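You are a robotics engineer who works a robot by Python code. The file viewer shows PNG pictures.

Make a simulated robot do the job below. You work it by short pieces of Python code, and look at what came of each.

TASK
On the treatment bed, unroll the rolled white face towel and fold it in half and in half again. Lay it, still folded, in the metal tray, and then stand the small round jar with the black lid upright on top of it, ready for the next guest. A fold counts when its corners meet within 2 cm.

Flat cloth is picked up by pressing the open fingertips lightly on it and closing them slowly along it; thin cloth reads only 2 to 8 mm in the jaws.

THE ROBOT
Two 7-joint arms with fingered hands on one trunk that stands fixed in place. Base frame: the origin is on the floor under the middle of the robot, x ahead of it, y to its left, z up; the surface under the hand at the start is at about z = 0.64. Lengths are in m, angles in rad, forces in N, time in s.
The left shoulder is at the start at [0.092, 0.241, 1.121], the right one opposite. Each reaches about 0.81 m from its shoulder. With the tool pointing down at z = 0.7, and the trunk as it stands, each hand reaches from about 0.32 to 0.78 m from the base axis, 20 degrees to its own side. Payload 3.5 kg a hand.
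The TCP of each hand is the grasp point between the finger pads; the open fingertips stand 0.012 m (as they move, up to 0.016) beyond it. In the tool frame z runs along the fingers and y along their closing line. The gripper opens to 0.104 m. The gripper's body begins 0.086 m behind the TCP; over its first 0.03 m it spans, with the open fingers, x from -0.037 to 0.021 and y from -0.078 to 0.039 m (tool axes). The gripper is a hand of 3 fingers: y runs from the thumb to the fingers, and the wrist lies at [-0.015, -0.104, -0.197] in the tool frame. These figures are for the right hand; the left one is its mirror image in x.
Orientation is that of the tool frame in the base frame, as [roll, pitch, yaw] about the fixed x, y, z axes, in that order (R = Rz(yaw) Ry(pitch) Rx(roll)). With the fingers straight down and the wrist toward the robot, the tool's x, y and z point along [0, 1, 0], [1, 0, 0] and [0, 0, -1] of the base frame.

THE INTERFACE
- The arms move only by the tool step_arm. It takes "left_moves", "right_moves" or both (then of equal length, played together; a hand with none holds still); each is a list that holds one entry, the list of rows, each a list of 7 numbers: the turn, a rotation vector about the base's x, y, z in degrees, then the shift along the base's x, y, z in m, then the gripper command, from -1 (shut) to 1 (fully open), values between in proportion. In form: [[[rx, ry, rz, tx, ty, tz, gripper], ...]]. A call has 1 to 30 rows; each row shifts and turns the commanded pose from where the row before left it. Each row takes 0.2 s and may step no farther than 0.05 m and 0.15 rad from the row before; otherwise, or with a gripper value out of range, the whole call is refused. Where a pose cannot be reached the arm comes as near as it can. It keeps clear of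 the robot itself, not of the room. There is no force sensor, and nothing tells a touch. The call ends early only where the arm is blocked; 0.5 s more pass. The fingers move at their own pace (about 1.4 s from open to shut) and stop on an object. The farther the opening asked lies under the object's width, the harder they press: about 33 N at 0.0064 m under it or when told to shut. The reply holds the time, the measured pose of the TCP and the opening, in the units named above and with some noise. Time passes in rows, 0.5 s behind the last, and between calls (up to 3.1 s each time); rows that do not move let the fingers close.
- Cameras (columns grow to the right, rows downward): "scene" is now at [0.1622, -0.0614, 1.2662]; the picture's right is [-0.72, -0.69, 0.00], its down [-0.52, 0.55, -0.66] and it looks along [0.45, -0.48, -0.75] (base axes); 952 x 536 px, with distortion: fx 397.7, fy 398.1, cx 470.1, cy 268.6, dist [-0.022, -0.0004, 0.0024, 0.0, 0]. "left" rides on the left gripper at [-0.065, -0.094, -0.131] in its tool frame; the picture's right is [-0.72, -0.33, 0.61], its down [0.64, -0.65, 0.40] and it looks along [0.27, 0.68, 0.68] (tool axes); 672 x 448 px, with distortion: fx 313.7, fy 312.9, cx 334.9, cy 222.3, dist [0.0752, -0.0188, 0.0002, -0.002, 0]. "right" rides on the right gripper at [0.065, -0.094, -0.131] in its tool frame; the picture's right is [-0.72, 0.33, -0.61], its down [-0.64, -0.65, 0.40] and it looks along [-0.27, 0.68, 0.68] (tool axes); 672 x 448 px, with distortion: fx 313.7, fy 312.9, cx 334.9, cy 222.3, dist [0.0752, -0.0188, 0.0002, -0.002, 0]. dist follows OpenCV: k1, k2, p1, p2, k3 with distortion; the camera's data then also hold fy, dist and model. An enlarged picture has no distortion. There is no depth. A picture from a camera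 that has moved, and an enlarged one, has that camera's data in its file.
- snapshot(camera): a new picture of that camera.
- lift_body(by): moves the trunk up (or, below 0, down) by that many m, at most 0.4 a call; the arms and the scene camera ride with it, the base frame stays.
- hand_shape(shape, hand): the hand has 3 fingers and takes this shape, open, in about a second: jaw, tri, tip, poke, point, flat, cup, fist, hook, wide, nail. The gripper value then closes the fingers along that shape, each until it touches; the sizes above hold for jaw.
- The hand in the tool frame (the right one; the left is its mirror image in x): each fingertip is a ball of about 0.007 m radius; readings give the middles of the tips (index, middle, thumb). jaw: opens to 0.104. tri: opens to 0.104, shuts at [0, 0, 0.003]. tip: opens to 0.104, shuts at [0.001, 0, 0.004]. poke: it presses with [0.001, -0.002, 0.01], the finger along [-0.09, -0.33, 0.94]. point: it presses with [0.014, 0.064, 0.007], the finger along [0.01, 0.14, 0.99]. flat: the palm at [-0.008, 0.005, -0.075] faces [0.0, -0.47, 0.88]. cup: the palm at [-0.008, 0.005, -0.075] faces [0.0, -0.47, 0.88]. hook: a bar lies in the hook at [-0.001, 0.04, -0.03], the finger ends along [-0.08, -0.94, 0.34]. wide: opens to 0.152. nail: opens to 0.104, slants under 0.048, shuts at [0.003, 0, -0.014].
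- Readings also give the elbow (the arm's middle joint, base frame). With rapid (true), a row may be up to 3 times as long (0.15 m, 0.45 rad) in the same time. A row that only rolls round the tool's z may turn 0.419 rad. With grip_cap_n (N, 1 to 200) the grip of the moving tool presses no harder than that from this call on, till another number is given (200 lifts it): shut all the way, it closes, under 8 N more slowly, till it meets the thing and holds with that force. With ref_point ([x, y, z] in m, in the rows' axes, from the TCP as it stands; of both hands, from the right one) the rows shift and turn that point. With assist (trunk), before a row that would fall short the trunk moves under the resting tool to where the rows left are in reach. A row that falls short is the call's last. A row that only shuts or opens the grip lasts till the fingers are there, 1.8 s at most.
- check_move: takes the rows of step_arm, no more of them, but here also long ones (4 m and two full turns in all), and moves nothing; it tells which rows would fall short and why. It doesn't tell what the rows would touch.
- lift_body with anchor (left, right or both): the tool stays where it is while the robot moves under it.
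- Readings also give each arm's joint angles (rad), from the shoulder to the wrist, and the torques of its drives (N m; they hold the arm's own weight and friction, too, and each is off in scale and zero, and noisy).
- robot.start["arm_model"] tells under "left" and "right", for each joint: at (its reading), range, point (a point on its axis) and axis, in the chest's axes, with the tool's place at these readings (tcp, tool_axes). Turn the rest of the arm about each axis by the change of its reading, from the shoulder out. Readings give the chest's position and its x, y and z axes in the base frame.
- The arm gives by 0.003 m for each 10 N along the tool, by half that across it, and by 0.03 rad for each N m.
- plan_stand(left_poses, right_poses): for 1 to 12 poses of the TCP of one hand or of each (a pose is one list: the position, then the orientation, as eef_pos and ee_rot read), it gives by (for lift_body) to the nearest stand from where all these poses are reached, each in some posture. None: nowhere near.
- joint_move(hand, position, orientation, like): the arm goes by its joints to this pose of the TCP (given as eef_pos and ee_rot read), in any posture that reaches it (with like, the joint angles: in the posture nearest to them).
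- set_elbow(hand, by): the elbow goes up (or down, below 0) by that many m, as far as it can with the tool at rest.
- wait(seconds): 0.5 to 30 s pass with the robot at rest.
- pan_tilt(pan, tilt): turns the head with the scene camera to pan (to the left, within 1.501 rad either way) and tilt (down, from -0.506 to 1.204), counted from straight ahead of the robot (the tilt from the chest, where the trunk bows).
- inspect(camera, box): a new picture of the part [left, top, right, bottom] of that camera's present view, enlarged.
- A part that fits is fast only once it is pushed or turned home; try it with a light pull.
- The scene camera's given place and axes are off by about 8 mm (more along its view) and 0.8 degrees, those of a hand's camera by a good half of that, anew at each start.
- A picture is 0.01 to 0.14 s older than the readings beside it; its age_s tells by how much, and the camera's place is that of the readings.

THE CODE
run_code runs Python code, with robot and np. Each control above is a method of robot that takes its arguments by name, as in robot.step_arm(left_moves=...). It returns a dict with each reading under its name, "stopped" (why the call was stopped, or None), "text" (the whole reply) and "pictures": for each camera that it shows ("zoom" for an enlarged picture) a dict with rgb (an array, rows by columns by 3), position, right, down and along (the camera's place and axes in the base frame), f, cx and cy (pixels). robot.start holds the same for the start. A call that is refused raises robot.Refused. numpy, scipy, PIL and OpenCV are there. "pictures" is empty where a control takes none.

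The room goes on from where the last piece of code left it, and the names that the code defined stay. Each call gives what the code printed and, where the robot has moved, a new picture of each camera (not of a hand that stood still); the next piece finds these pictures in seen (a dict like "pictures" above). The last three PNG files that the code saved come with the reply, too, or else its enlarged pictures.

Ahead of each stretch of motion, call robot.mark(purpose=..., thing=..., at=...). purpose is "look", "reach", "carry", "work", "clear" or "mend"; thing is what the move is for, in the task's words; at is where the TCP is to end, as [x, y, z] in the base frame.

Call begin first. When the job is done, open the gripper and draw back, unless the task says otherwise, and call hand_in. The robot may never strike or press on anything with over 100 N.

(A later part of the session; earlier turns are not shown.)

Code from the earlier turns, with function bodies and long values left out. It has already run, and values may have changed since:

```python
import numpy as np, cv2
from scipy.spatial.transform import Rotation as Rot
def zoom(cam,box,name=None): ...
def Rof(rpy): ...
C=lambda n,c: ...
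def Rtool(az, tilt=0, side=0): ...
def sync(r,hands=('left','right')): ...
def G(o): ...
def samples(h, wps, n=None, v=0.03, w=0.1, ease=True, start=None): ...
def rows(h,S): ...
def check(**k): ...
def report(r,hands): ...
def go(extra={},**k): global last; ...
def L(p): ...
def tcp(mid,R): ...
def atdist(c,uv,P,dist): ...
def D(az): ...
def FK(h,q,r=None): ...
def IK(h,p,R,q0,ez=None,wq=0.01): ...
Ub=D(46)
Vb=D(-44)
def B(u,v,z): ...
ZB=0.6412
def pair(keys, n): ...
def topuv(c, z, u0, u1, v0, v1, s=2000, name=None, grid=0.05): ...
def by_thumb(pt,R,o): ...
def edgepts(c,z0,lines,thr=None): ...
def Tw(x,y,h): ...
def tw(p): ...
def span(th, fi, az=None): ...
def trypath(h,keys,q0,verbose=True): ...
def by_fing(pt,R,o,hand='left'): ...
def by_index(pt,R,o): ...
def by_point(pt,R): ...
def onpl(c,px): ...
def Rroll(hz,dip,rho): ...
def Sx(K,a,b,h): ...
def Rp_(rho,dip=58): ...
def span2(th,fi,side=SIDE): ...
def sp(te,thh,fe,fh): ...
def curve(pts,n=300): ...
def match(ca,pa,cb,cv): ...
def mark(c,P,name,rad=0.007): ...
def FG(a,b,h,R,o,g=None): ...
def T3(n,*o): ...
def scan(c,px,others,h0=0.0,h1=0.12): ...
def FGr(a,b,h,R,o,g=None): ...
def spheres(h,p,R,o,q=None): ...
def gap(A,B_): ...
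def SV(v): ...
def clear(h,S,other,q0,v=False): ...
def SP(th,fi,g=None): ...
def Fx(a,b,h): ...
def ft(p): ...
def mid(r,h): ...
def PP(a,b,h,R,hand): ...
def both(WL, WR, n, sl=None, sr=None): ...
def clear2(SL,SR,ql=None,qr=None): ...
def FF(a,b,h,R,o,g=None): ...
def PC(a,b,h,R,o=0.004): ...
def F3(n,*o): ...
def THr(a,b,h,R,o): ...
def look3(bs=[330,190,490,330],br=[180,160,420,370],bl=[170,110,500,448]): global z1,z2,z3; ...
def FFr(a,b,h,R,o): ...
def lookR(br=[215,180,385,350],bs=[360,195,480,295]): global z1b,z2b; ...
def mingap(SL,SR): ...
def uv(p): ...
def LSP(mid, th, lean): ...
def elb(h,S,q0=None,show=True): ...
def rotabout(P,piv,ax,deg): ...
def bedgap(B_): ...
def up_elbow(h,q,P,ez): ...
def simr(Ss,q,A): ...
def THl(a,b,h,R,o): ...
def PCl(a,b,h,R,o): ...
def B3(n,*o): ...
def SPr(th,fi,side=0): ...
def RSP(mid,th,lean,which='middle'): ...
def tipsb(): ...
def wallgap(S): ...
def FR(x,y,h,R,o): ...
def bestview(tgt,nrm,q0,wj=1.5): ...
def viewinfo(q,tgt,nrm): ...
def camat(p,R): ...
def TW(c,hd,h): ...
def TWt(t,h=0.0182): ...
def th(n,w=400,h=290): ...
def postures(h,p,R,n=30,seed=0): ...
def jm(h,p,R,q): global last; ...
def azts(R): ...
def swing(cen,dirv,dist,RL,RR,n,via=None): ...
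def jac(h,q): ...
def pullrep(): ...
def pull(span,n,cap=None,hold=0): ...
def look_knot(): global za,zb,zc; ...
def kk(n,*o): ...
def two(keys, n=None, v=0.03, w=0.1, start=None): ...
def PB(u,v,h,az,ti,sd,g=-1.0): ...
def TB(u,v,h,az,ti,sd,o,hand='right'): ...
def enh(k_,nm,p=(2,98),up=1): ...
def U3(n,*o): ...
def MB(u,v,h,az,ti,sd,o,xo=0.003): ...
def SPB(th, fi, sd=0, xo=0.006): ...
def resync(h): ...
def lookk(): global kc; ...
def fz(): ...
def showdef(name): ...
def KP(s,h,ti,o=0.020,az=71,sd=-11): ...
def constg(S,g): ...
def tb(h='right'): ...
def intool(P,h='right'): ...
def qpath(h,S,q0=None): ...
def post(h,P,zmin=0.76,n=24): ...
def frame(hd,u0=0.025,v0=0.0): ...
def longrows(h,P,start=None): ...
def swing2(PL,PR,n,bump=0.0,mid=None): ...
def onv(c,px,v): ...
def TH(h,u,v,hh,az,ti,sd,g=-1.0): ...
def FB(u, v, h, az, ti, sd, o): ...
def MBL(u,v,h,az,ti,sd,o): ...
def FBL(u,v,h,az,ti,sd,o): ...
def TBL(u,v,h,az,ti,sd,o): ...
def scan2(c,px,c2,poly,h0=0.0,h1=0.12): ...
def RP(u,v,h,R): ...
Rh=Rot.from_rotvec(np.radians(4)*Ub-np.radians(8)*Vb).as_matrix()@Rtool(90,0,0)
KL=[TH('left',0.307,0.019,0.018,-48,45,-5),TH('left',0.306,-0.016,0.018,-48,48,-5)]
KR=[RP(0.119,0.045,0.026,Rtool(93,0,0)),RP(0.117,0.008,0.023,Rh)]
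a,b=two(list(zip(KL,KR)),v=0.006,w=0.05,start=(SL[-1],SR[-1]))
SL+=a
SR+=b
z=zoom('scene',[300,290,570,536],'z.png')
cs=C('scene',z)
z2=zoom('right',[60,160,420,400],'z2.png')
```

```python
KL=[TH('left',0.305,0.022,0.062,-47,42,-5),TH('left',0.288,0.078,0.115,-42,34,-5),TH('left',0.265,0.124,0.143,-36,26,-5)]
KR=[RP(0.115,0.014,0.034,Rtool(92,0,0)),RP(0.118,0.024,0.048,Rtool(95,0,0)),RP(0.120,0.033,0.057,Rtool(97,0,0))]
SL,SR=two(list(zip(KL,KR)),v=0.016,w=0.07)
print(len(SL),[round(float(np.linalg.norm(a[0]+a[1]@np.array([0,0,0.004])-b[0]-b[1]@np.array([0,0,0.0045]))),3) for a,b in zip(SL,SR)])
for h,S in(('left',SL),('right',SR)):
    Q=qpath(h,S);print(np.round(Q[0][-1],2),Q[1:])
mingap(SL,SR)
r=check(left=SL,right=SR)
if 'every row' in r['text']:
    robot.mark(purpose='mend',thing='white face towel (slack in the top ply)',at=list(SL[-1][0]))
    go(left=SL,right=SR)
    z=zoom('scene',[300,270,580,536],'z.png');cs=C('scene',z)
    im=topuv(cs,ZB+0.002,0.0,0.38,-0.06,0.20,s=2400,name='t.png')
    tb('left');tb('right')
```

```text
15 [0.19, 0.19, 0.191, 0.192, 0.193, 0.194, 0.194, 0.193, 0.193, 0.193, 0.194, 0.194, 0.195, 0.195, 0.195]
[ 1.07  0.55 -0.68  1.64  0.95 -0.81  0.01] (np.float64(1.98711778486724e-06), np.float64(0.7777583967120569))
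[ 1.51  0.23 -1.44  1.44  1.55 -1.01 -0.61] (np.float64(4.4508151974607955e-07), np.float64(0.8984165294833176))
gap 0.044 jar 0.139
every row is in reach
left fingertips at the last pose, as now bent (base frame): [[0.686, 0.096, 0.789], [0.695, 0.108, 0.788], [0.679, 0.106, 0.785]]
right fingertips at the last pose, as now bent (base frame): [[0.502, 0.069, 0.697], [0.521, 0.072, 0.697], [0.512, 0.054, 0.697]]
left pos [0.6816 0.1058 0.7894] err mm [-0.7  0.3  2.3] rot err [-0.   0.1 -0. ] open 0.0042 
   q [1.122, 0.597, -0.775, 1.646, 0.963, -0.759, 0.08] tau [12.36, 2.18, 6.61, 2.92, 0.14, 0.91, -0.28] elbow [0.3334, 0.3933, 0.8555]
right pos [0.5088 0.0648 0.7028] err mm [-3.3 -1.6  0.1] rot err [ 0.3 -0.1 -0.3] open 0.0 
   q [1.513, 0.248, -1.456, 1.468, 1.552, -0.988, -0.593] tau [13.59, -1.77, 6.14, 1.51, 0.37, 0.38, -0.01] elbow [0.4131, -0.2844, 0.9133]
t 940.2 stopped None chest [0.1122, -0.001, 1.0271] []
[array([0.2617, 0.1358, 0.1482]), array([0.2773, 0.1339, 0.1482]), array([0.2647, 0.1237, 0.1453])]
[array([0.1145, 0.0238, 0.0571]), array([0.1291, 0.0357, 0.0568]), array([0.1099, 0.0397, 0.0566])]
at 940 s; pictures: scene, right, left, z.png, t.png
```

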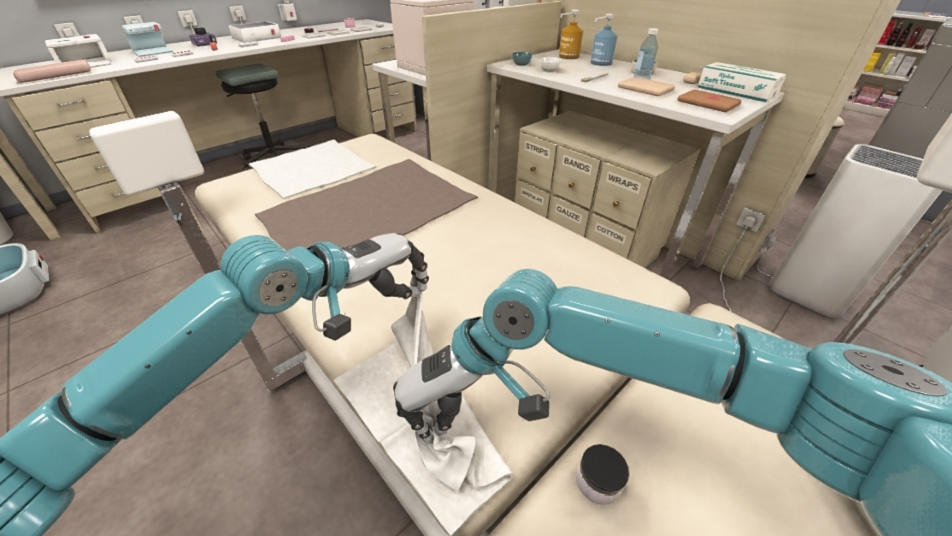

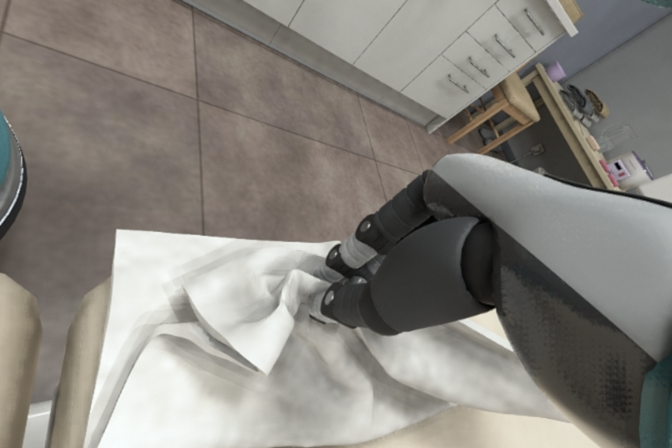

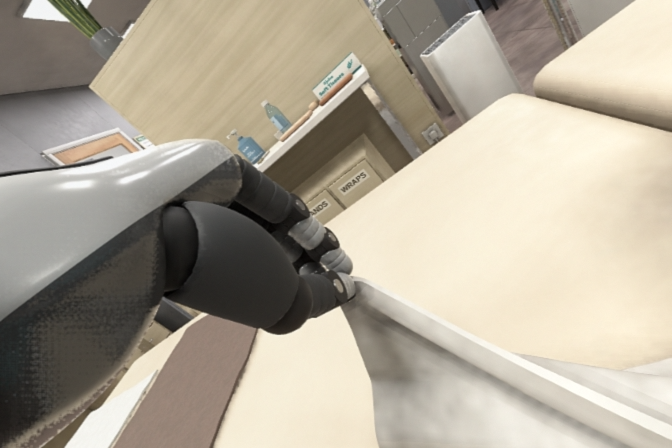

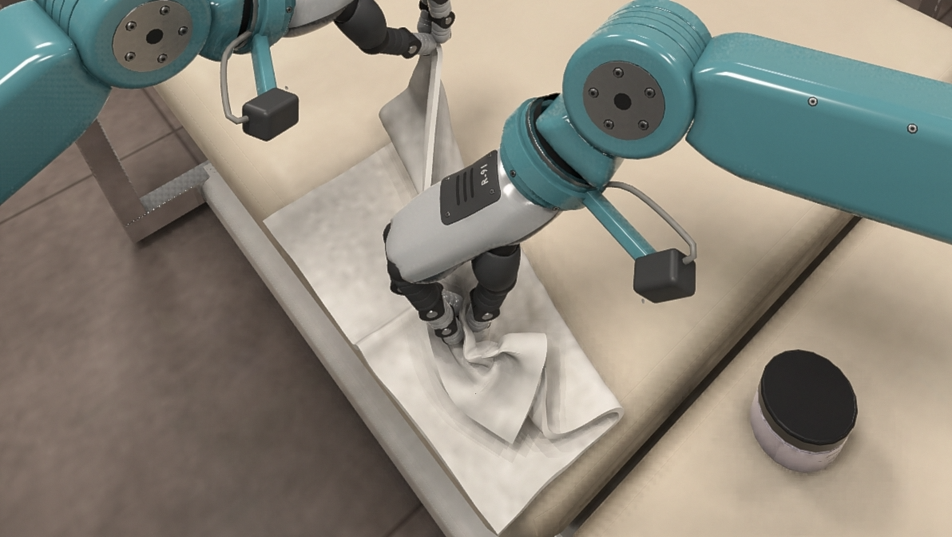

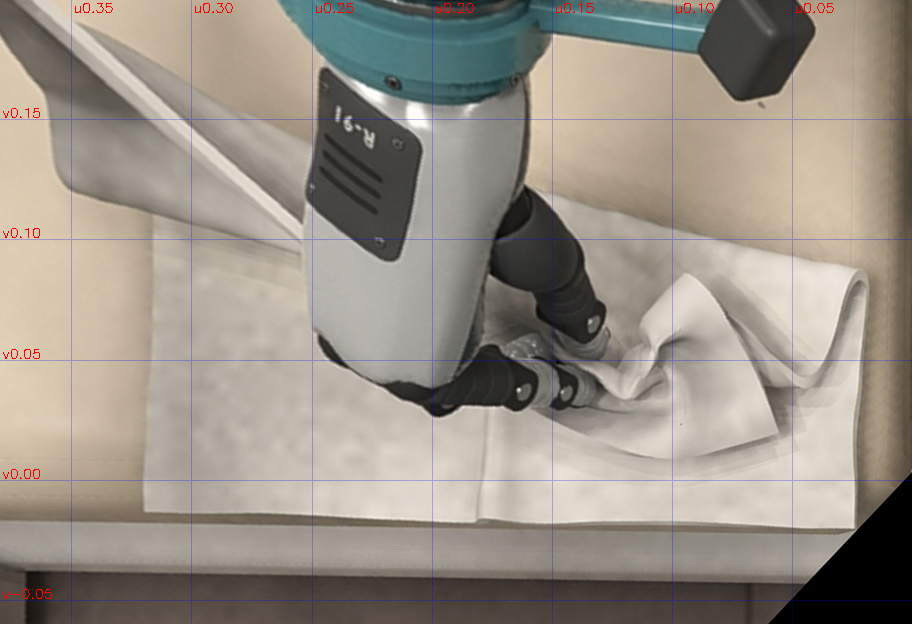

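```python
KL=[TH('left',0.272,0.146,0.152,-38,28,-5)]
KR=[RP(0.124,0.060,0.068,Rtool(97,0,0))]
SL,SR=two(list(zip(KL,KR)),v=0.009,w=0.07)
pd=lambda SL,SR:[round(float(np.linalg.norm(a[0]+a[1]@np.array([0,0,0.004])-b[0]-b[1]@np.array([0,0,0.0045]))),3) for a,b in zip(SL,SR)]
print(len(SL),pd(SL,SR))
g_=mingap(SL,SR)
if g_>0.035:
    go(left=SL,right=SR)
    z=zoom('scene',[300,270,580,536],'z.png');cs=C('scene',z)
    z5=zoom('scene',[350,260,470,390],'z5.png')
    tb('left');tb('right')
```

```text
4 [0.195, 0.195, 0.194, 0.194]
gap 0.045 jar 0.146
left pos [0.7028 0.095  0.7981] err mm [ 0.2 -0.5  1.9] rot err [-0.3  0.1  0.1] open 0.0042 
   q [1.176, 0.548, -0.785, 1.534, 1.061, -0.717, -0.04] tau [12.57, 1.67, 6.53, 3.23, 0.18, 0.9, -0.22] elbow [0.3502, 0.3786, 0.8626]
right pos [0.532  0.0499 0.7142] err mm [-2.3 -0.6  0.5] rot err [ 0.3 -0.1 -0.3] open 0.0 
   q [1.531, 0.264, -1.415, 1.408, 1.609, -1.035, -0.679] tau [14.78, -1.01, 6.06, 1.93, 0.3, 0.43, 0.06] elbow [0.4117, -0.2916, 0.9211]
t 941.7 stopped None chest [0.1122, -0.001, 1.0271] []
[array([0.2684, 0.1584, 0.1572]), array([0.2841, 0.157 , 0.1572]), array([0.2717, 0.1465, 0.1539])]
[array([0.1199, 0.0509, 0.0685]), array([0.1345, 0.0627, 0.0682]), array([0.1153, 0.0668, 0.068 ])]
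at 942 s; pictures: scene, right, left, z.png, z5.png
```

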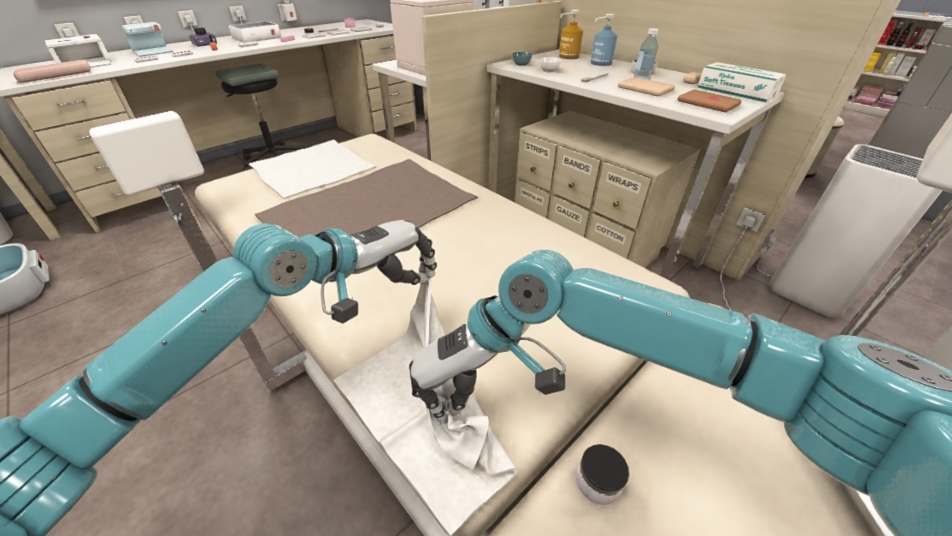

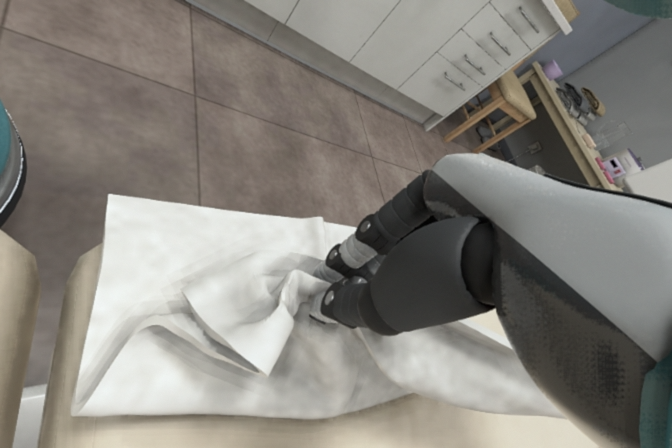

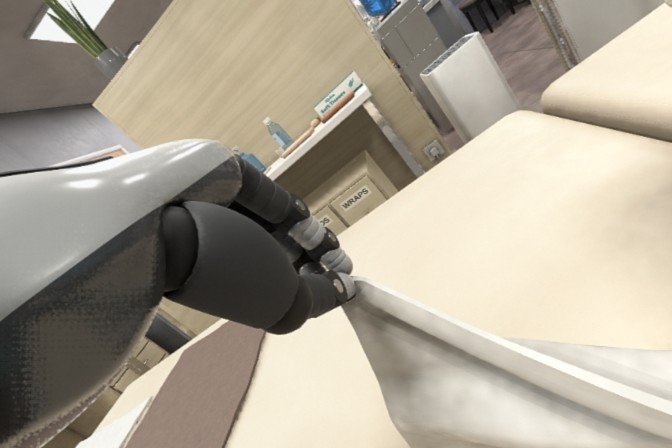

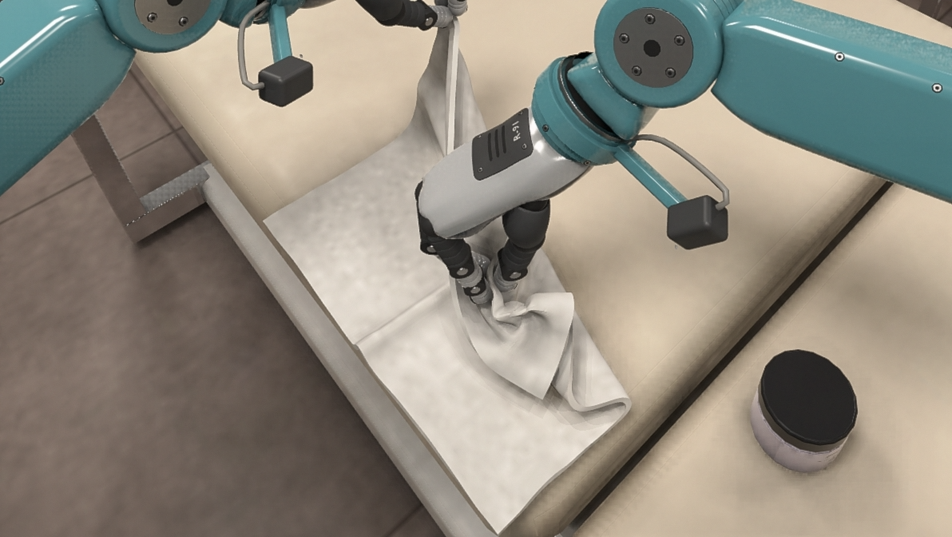

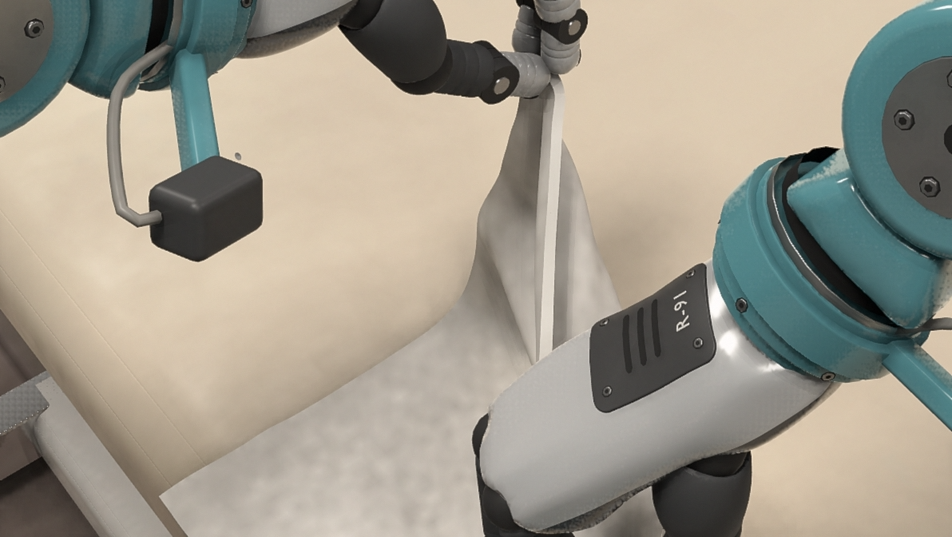

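```python
KL=[TH('left',0.284,0.120,0.119,-41,31,-5),TH('left',0.299,0.072,0.081,-45,37,-5)]
KR=[RP(0.117,0.066,0.042,Rtool(95,0,0)),RP(0.113,0.066,0.026,Rtool(93,0,0))]
SL,SR=two(list(zip(KL,KR)),v=0.012,w=0.07)
print(len(SL),pd(SL,SR))
g_=mingap(SL,SR)
if g_>0.035:
    robot.mark(purpose='work',thing='white face towel (first fold)',at=list(SL[-1][0]))
    go(left=SL,right=SR)
    z=zoom('scene',[300,270,580,536],'z.png');cs=C('scene',z)
    im=topuv(cs,ZB+0.004,0.0,0.38,-0.06,0.20,s=2400,name='t.png')
    tb('left');tb('right')
```

```text
11 [0.194, 0.194, 0.194, 0.194, 0.194, 0.194, 0.194, 0.194, 0.194, 0.195, 0.195]
gap 0.051 jar 0.107
left pos [0.6681 0.1652 0.726 ] err mm [ 0.6 -1.1  0.2] rot err [0.2 0.2 0.2] open 0.0042 
   q [0.883, 0.675, -0.623, 1.457, 1.765, -0.567, -0.909] tau [10.82, 4.81, 6.03, 3.75, 0.52, 0.59, -0.2] elbow [0.2836, 0.4181, 0.8237]
right pos [0.5282 0.0366 0.6716] err mm [-2.8 -1.8 -0.1] rot err [ 0.2 -0.  -0.2] open 0.0 
   q [1.47, 0.305, -1.471, 1.424, 1.553, -0.93, -0.642] tau [13.82, -1.24, 5.83, 1.8, 0.34, 0.27, 0.02] elbow [0.4023, -0.305, 0.9045]
t 944.4 stopped None chest [0.1121, -0.001, 1.0271] []
[array([0.2938, 0.084 , 0.0862]), array([0.3096, 0.0845, 0.0863]), array([0.2986, 0.0731, 0.0812])]
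[array([0.1082, 0.0573, 0.0259]), array([0.122 , 0.07  , 0.0256]), array([0.1026, 0.0728, 0.0254])]
at 944 s; pictures: scene, right, left, z.png, t.png
```

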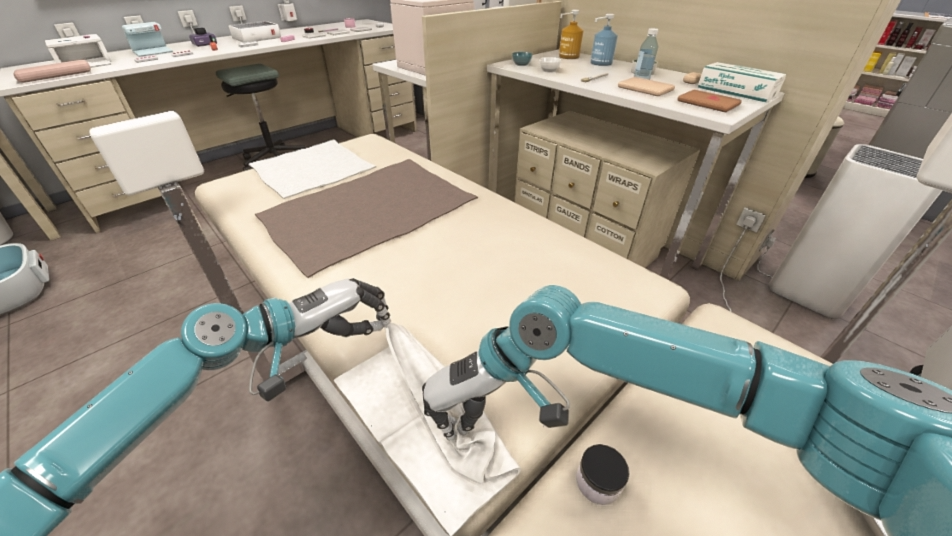

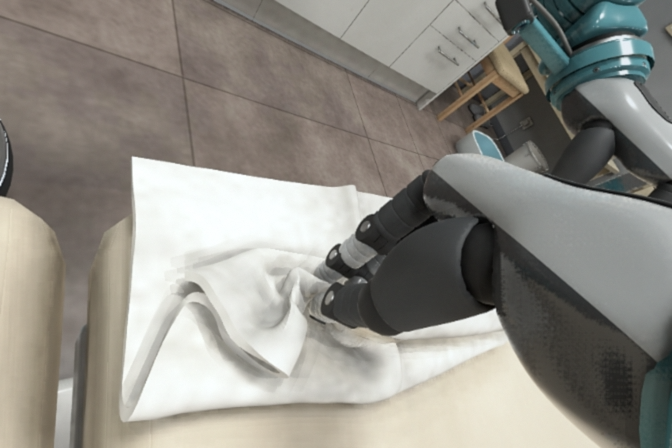

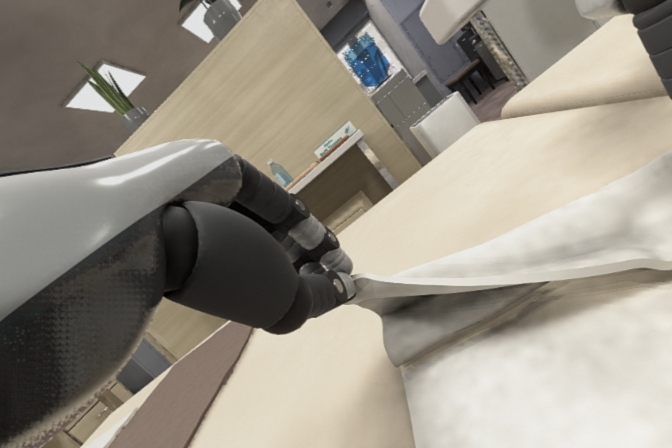

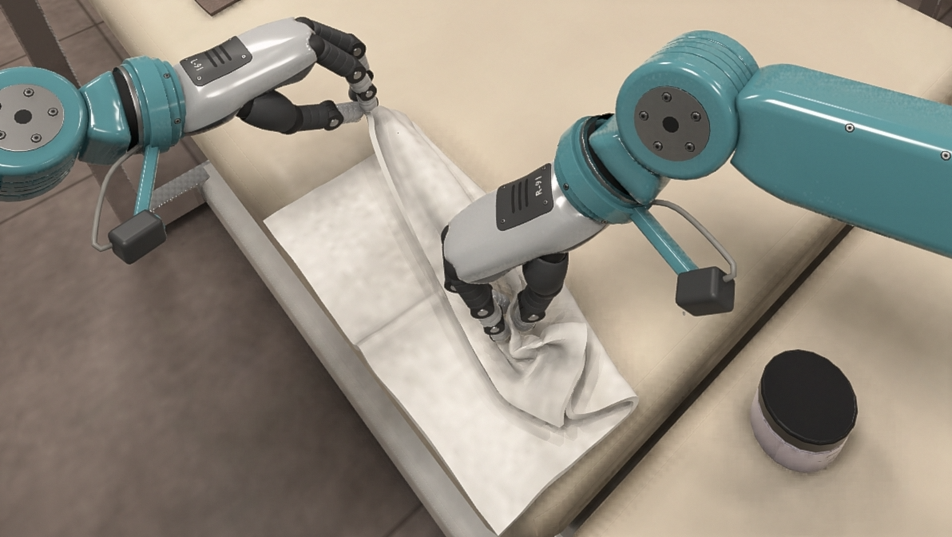

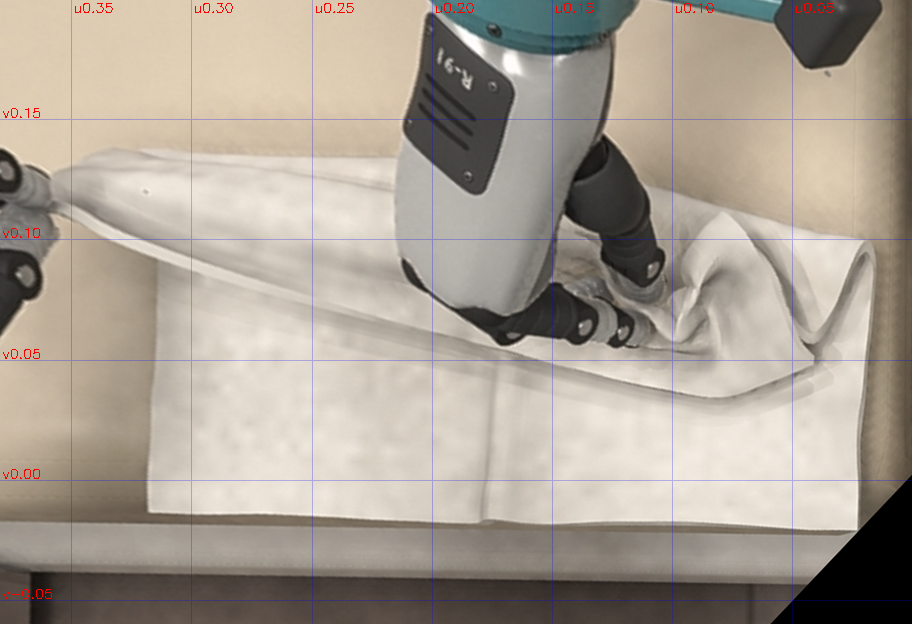

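```python
Rh2=Rot.from_rotvec(np.radians(3)*Ub-np.radians(6)*Vb).as_matrix()@Rtool(86,0,0)
KL=[TH('left',0.304,0.034,0.051,-47,42,-5),TH('left',0.307,0.002,0.030,-48,46,-5),TH('left',0.307,-0.014,0.021,-48,48,-5)]
KR=[RP(0.112,0.040,0.026,Rtool(91,0,0)),RP(0.111,0.012,0.025,Rh2),RP(0.111,-0.002,0.023,Rh2)]
SL,SR=two(list(zip(KL,KR)),v=0.009,w=0.07)
print(len(SL),pd(SL,SR))
go(left=SL,right=SR)
z=zoom('scene',[300,290,570,536],'z.png');cs=C('scene',z)
im=topuv(cs,ZB+0.004,0.0,0.38,-0.06,0.20,s=2400,name='t.png')
z2=zoom('right',[60,190,420,430],'z2.png');cr=C('right',z2)
tb('left');tb('right')
```

```text
15 [0.195, 0.194, 0.194, 0.194, 0.194, 0.194, 0.194, 0.194, 0.195, 0.196, 0.196, 0.196, 0.196, 0.196, 0.196]
left pos [0.6106 0.2307 0.6675] err mm [-0.  -1.5  1.1] rot err [0.3 0.4 0.1] open 0.0042 
   q [0.553, 0.595, -0.236, 1.288, 2.187, -0.871, -1.602] tau [8.17, 5.58, 5.04, 3.82, 0.98, -0.06, -0.29] elbow [0.2177, 0.4036, 0.7797]
right pos [0.479  0.0814 0.6679] err mm [-2.2 -3.  -0.8] rot err [ 0.1  0.  -0.2] open 0.0 
   q [1.466, 0.206, -1.52, 1.492, 1.414, -0.939, -0.262] tau [12.61, -1.42, 5.93, 1.77, 0.38, 0.33, 0.0] elbow [0.4053, -0.2709, 0.8972]
t 947.6 stopped None chest [0.1122, -0.001, 1.0269] []
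[array([ 0.3006, -0.0036,  0.0291]), array([ 0.3163, -0.0023,  0.0292]), array([ 0.3059, -0.013 ,  0.0221])]
[array([ 0.1068, -0.0096,  0.0227]), array([0.1188, 0.0047, 0.0204]), array([0.0992, 0.0061, 0.0215])]
at 948 s; pictures: scene, right, left, z.png, t.png, z2.png
```

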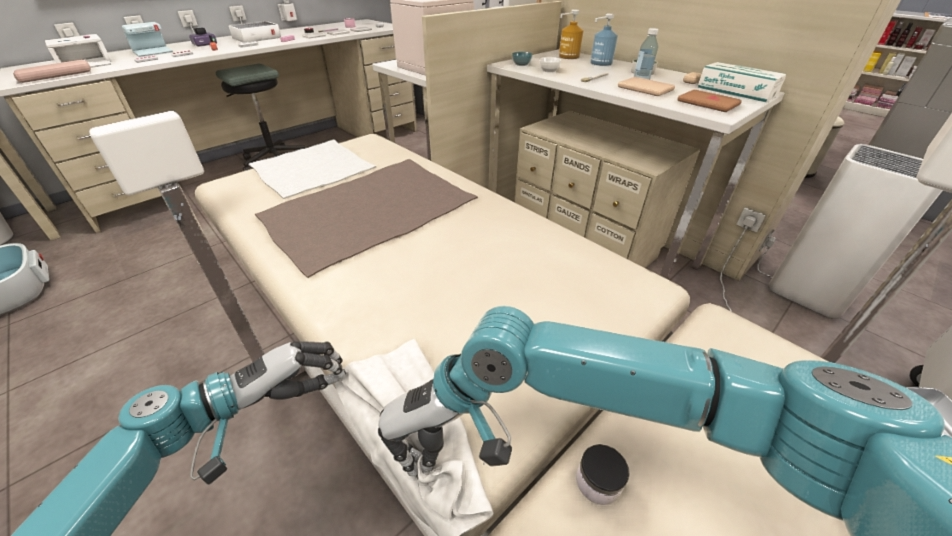

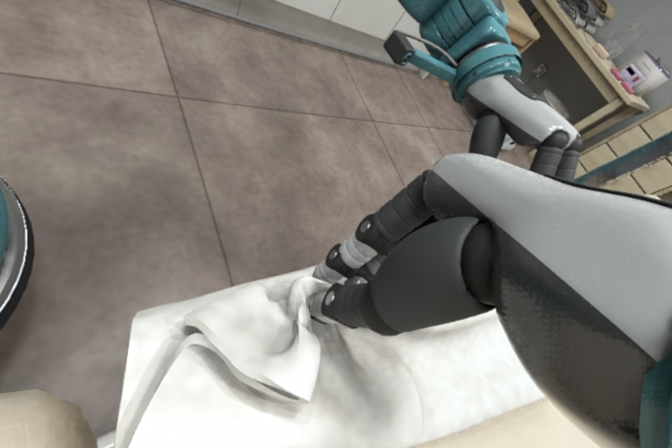

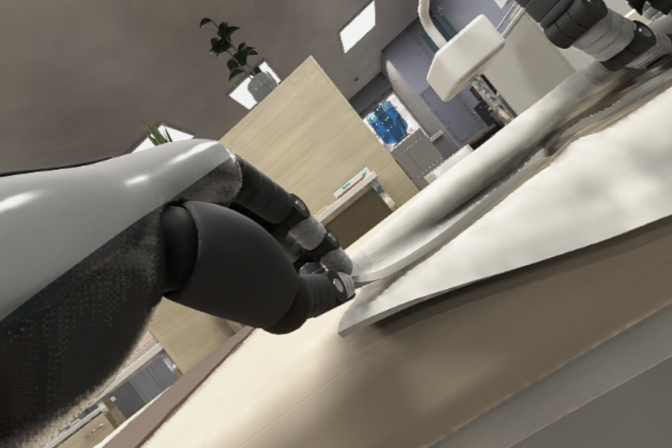

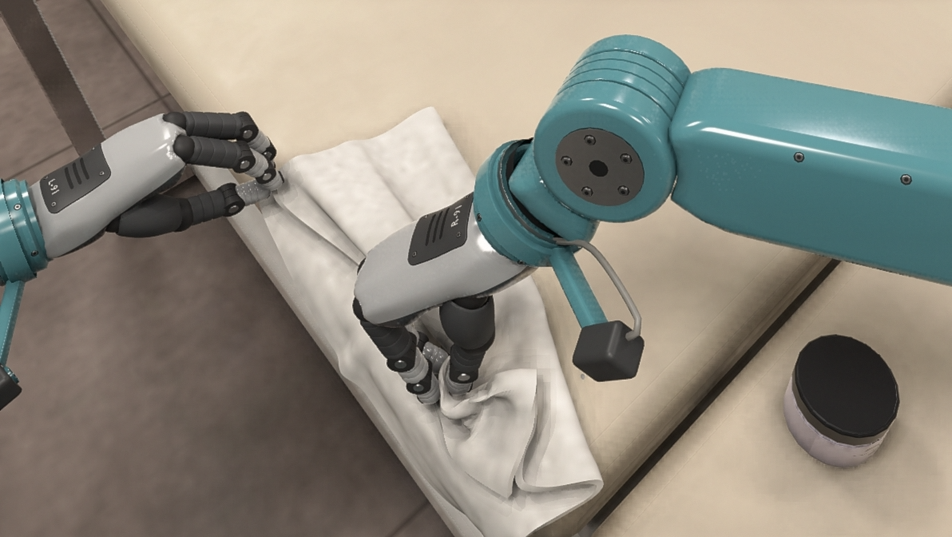

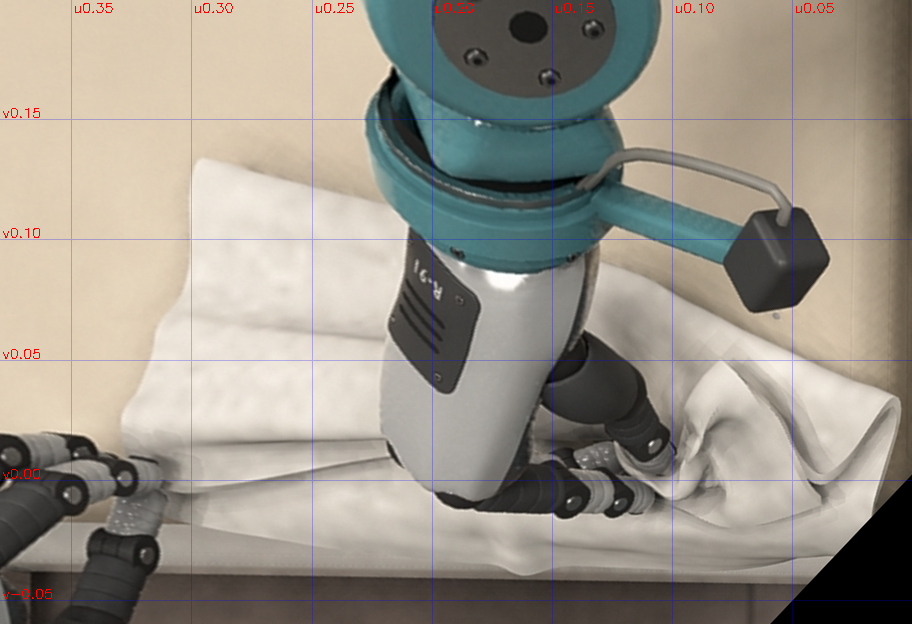

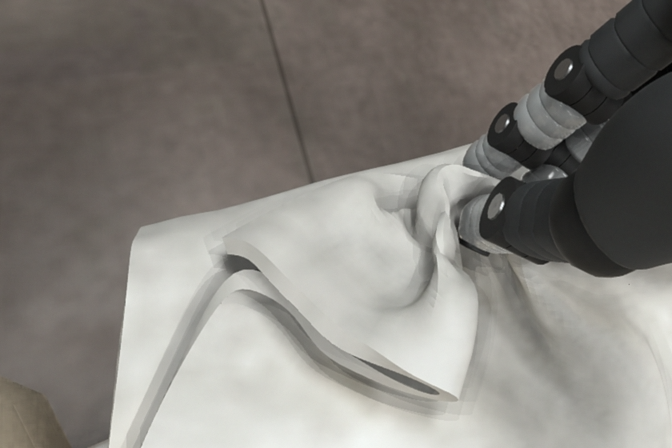

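```python
KL=[TH('left',0.305,0.036,0.074,-46,38,-5),TH('left',0.305,0.104,0.122,-44,30,-5)]
KR=[RP(0.114,0.045,0.080,Rtool(92,0,0)),RP(0.117,0.122,0.098,Rtool(96,0,0))]
SL,SR=two(list(zip(KL,KR)),v=0.016,w=0.07)
print(len(SL),pd(SL,SR))
g_=mingap(SL,SR)
r=check(left=SL,right=SR)
if g_>0.035 and 'every row' in r['text']:
    robot.mark(purpose='mend',thing='white face towel (hem over the bed edge)',at=list(SR[-1][0]))
    go(left=SL,right=SR)
    z=zoom('scene',[300,270,580,536],'z.png');cs=C('scene',z)
    im=topuv(cs,ZB+0.002,0.0,0.38,-0.06,0.20,s=2400,name='t.png')
    tb('left');tb('right')
```

```text
12 [0.196, 0.195, 0.194, 0.193, 0.192, 0.191, 0.191, 0.19, 0.19, 0.19, 0.19, 0.19]
gap 0.131 jar 0.142
every row is in reach
left fingertips at the last pose, as now bent (base frame): [[0.697, 0.138, 0.769], [0.708, 0.149, 0.768], [0.693, 0.15, 0.764]]
right fingertips at the last pose, as now bent (base frame): [[0.565, 0.006, 0.738], [0.584, 0.008, 0.738], [0.574, -0.01, 0.738]]
left pos [0.6955 0.1466 0.7662] err mm [ 0.5 -1.5 -0.2] rot err [-0.1  0.4  0. ] open 0.0042 
   q [1.124, 0.661, -0.782, 1.428, 1.531, -0.641, -0.534] tau [11.76, 3.43, 6.78, 3.32, 0.56, 0.82, -0.3] elbow [0.3262, 0.4109, 0.8634]
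right pos [0.5719 0.0004 0.743 ] err mm [-2.1 -2.  -0.7] rot err [ 0.4 -0.1 -0.2] open 0.0 
   q [1.576, 0.332, -1.349, 1.319, 1.714, -1.131, -0.819] tau [15.47, -0.68, 6.16, 1.39, 0.39, 0.33, 0.0] elbow [0.4168, -0.3134, 0.9367]
t 950.8 stopped None chest [0.1114, -0.0003, 1.0288] []
[array([0.2999, 0.116 , 0.1256]), array([0.3151, 0.1167, 0.1245]), array([0.3042, 0.1054, 0.1219])]
[array([0.1121, 0.1139, 0.0973]), array([0.1266, 0.126 , 0.0971]), array([0.1074, 0.1303, 0.0967])]
at 952 s; pictures: scene, right, left, z.png, t.png
```

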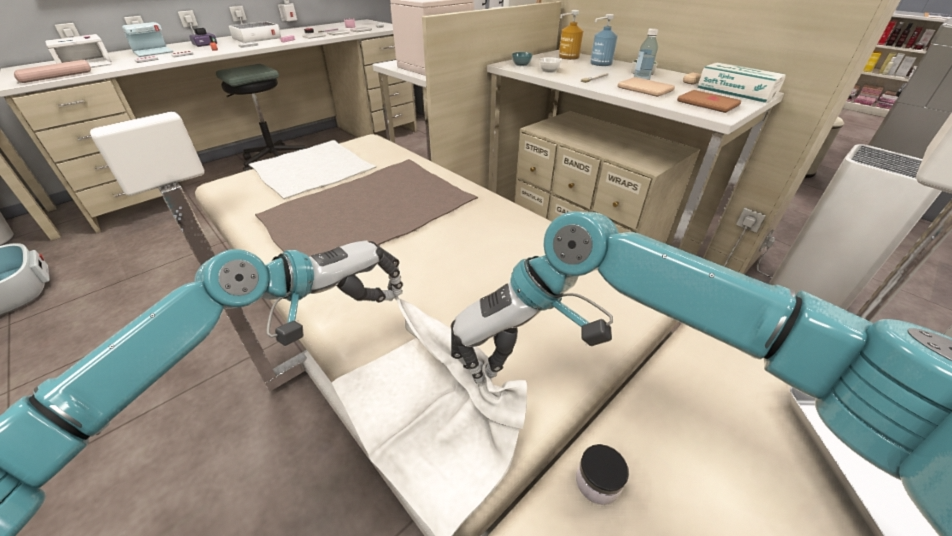

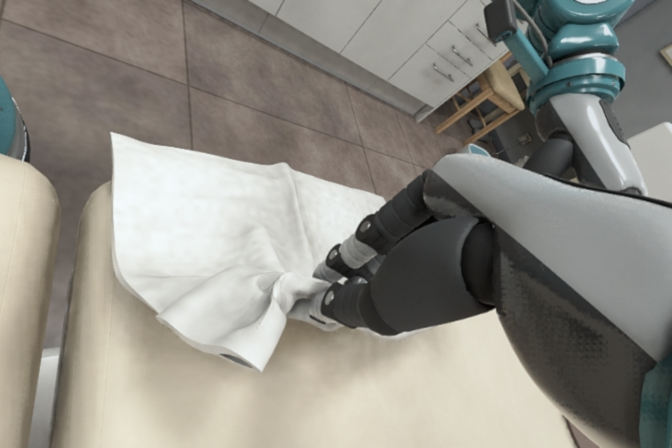

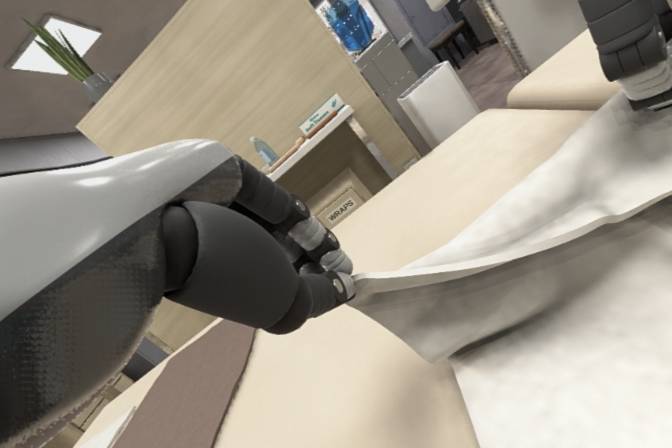

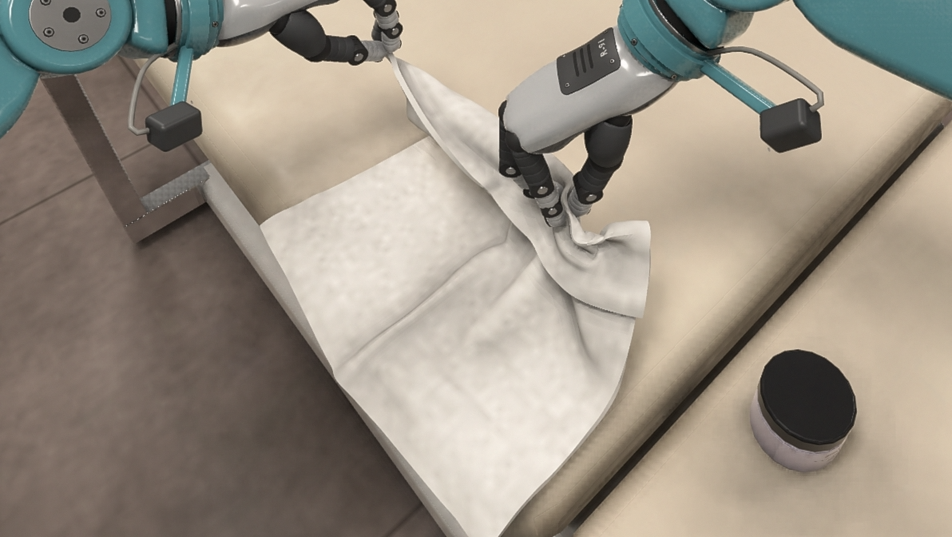

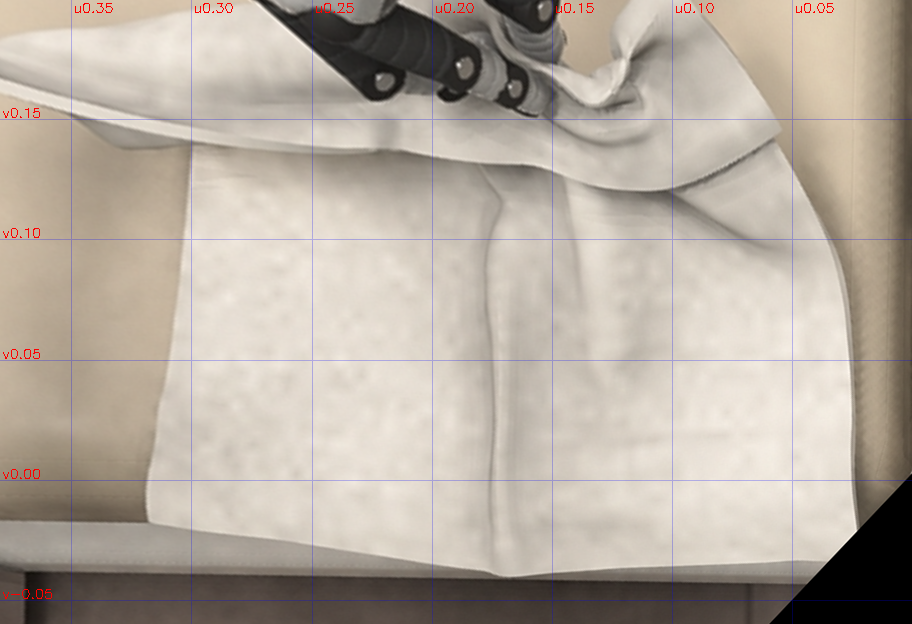

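```python
KL=[TH('left',0.304,0.126,0.134,-44,28,-5)]
KR=[RP(0.116,0.143,0.098,Rtool(96,0,0))]
SL,SR=two(list(zip(KL,KR)),v=0.007,w=0.07)
print(len(SL),pd(SL,SR))
go(left=SL,right=SR)
z=zoom('scene',[300,270,580,536],'z.png');cs=C('scene',z)
im=topuv(cs,ZB+0.002,0.0,0.38,-0.06,0.20,s=2400,name='t.png')
tb('left');tb('right')
```

```text
5 [0.191, 0.191, 0.191, 0.192, 0.192]
left pos [0.7108 0.1315 0.7788] err mm [ 0.5 -0.5  0.6] rot err [0.2 0.2 0. ] open 0.0042 
   q [1.225, 0.611, -0.843, 1.365, 1.485, -0.677, -0.464] tau [13.24, 2.63, 6.53, 3.0, 0.4, 0.79, -0.22] elbow [0.3465, 0.3951, 0.875]
right pos [ 0.5868 -0.0143  0.7436] err mm [-1.6 -1.4 -0.1] rot err [ 0.4 -0.1 -0.3] open 0.0 
   q [1.58, 0.34, -1.326, 1.262, 1.74, -1.164, -0.885] tau [15.75, -1.05, 6.13, 1.41, 0.51, 0.24, -0.01] elbow [0.4131, -0.3156, 0.9396]
t 952.8 stopped None chest [0.113, -0.0004, 1.0272] []
[array([0.2997, 0.1375, 0.138 ]), array([0.3149, 0.1382, 0.1369]), array([0.304 , 0.1268, 0.1346])]
[array([0.1119, 0.1348, 0.0979]), array([0.1263, 0.1469, 0.0977]), array([0.1071, 0.1512, 0.0973])]
at 953 s; pictures: scene, right, left, z.png, t.png
```

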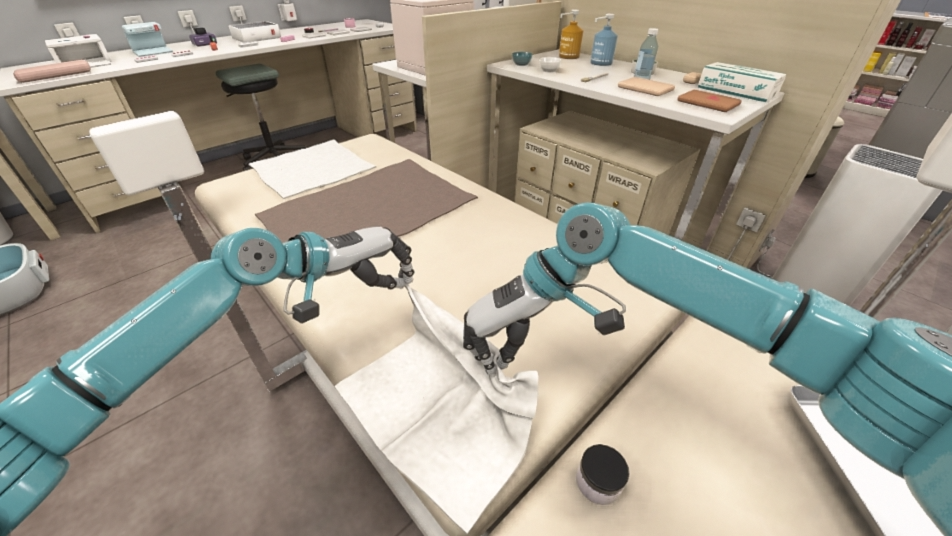

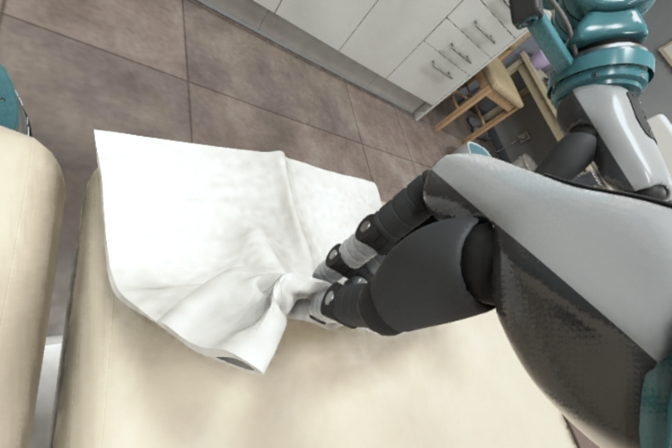

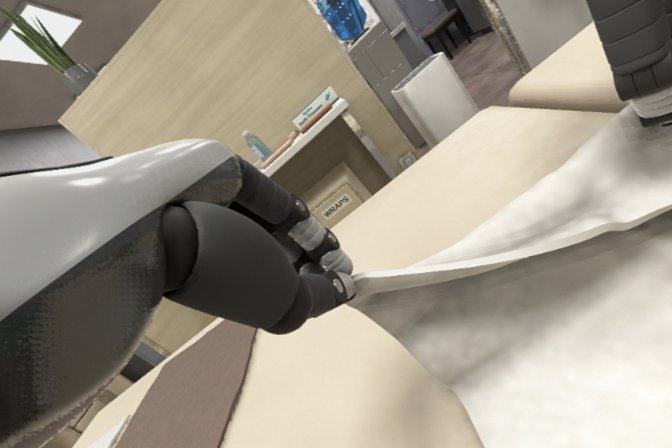

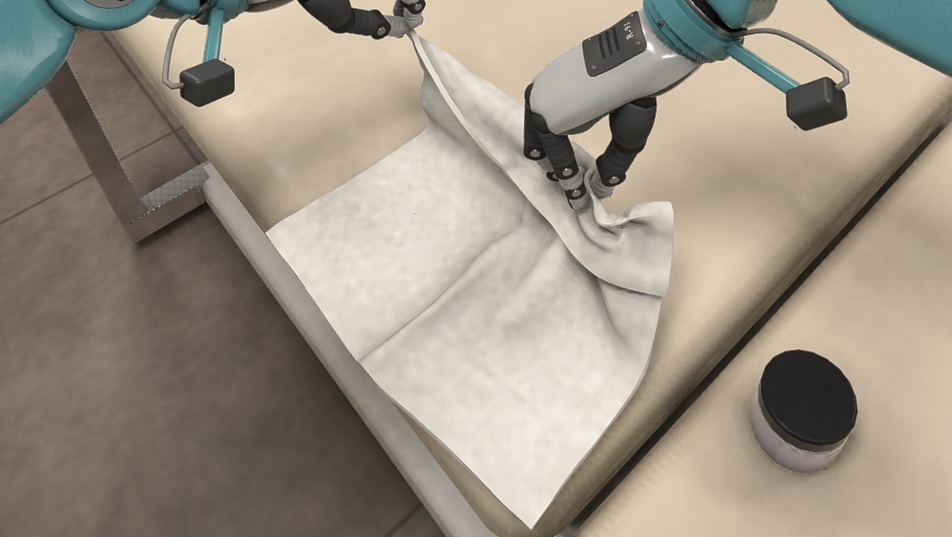

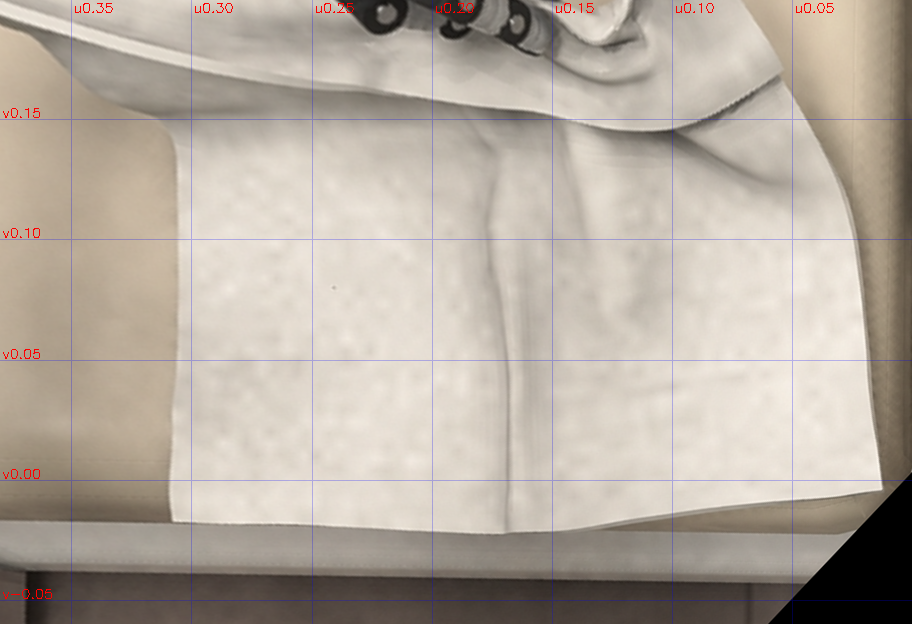

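```python
Rh3=Rot.from_rotvec(np.radians(4)*Ub-np.radians(6)*Vb).as_matrix()@Rtool(94,0,0)
KL=[TH('left',0.303,0.118,0.132,-43,28,-5),TH('left',0.293,0.092,0.108,-41,31,-5),TH('left',0.290,0.064,0.084,-42,35,-5)]
KR=[RP(0.113,0.085,0.104,Rtool(96,0,0)),RP(0.110,0.040,0.076,Rh3),RP(0.107,0.015,0.050,Rh3)]
SL,SR=two(list(zip(KL,KR)),v=0.013,w=0.07)
print(len(SL),pd(SL,SR))
g_=mingap(SL,SR)
if g_>0.035:
    robot.mark(purpose='work',thing='white face towel (first fold)',at=list(SR[-1][0]))
    go(left=SL,right=SR)
    z=zoom('scene',[300,290,570,536],'z.png');cs=C('scene',z)
    im=topuv(cs,ZB+0.004,-0.02,0.36,-0.06,0.20,s=2400,name='t.png')
    z2=zoom('right',[60,190,420,430],'z2.png');cr=C('right',z2)
    tb('left');tb('right')
```

```text
14 [0.193, 0.193, 0.195, 0.196, 0.196, 0.197, 0.196, 0.196, 0.196, 0.195, 0.195, 0.195, 0.195, 0.195]
gap 0.084 jar 0.140
left pos [0.6563 0.1649 0.7297] err mm [ 0.6 -0.5  1. ] rot err [ 0.   0.1 -0.1] open 0.0038 
   q [0.902, 0.764, -0.735, 1.569, 1.641, -0.45, -0.686] tau [10.57, 4.15, 6.66, 3.01, 0.48, 0.65, -0.25] elbow [0.2746, 0.4342, 0.8429]
right pos [0.4883 0.0686 0.6957] err mm [-2.4 -1.1  0. ] rot err [-0.  -0.1 -0.2] open 0.0 
   q [1.492, 0.223, -1.456, 1.442, 1.59, -1.031, -0.515] tau [13.62, -2.07, 6.11, 1.73, 0.36, 0.42, 0.01] elbow [0.409, -0.2799, 0.9073]
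t 956.2 stopped None chest [0.1109, -0.0002, 1.0279] []
[array([0.2857, 0.0743, 0.0895]), array([0.3013, 0.0755, 0.0887]), array([0.29  , 0.0648, 0.085 ])]
[array([0.103 , 0.0061, 0.0508]), array([0.1168, 0.0185, 0.0481]), array([0.0975, 0.0222, 0.0497])]
at 956 s; pictures: scene, right, left, z.png, t.png, z2.png
```

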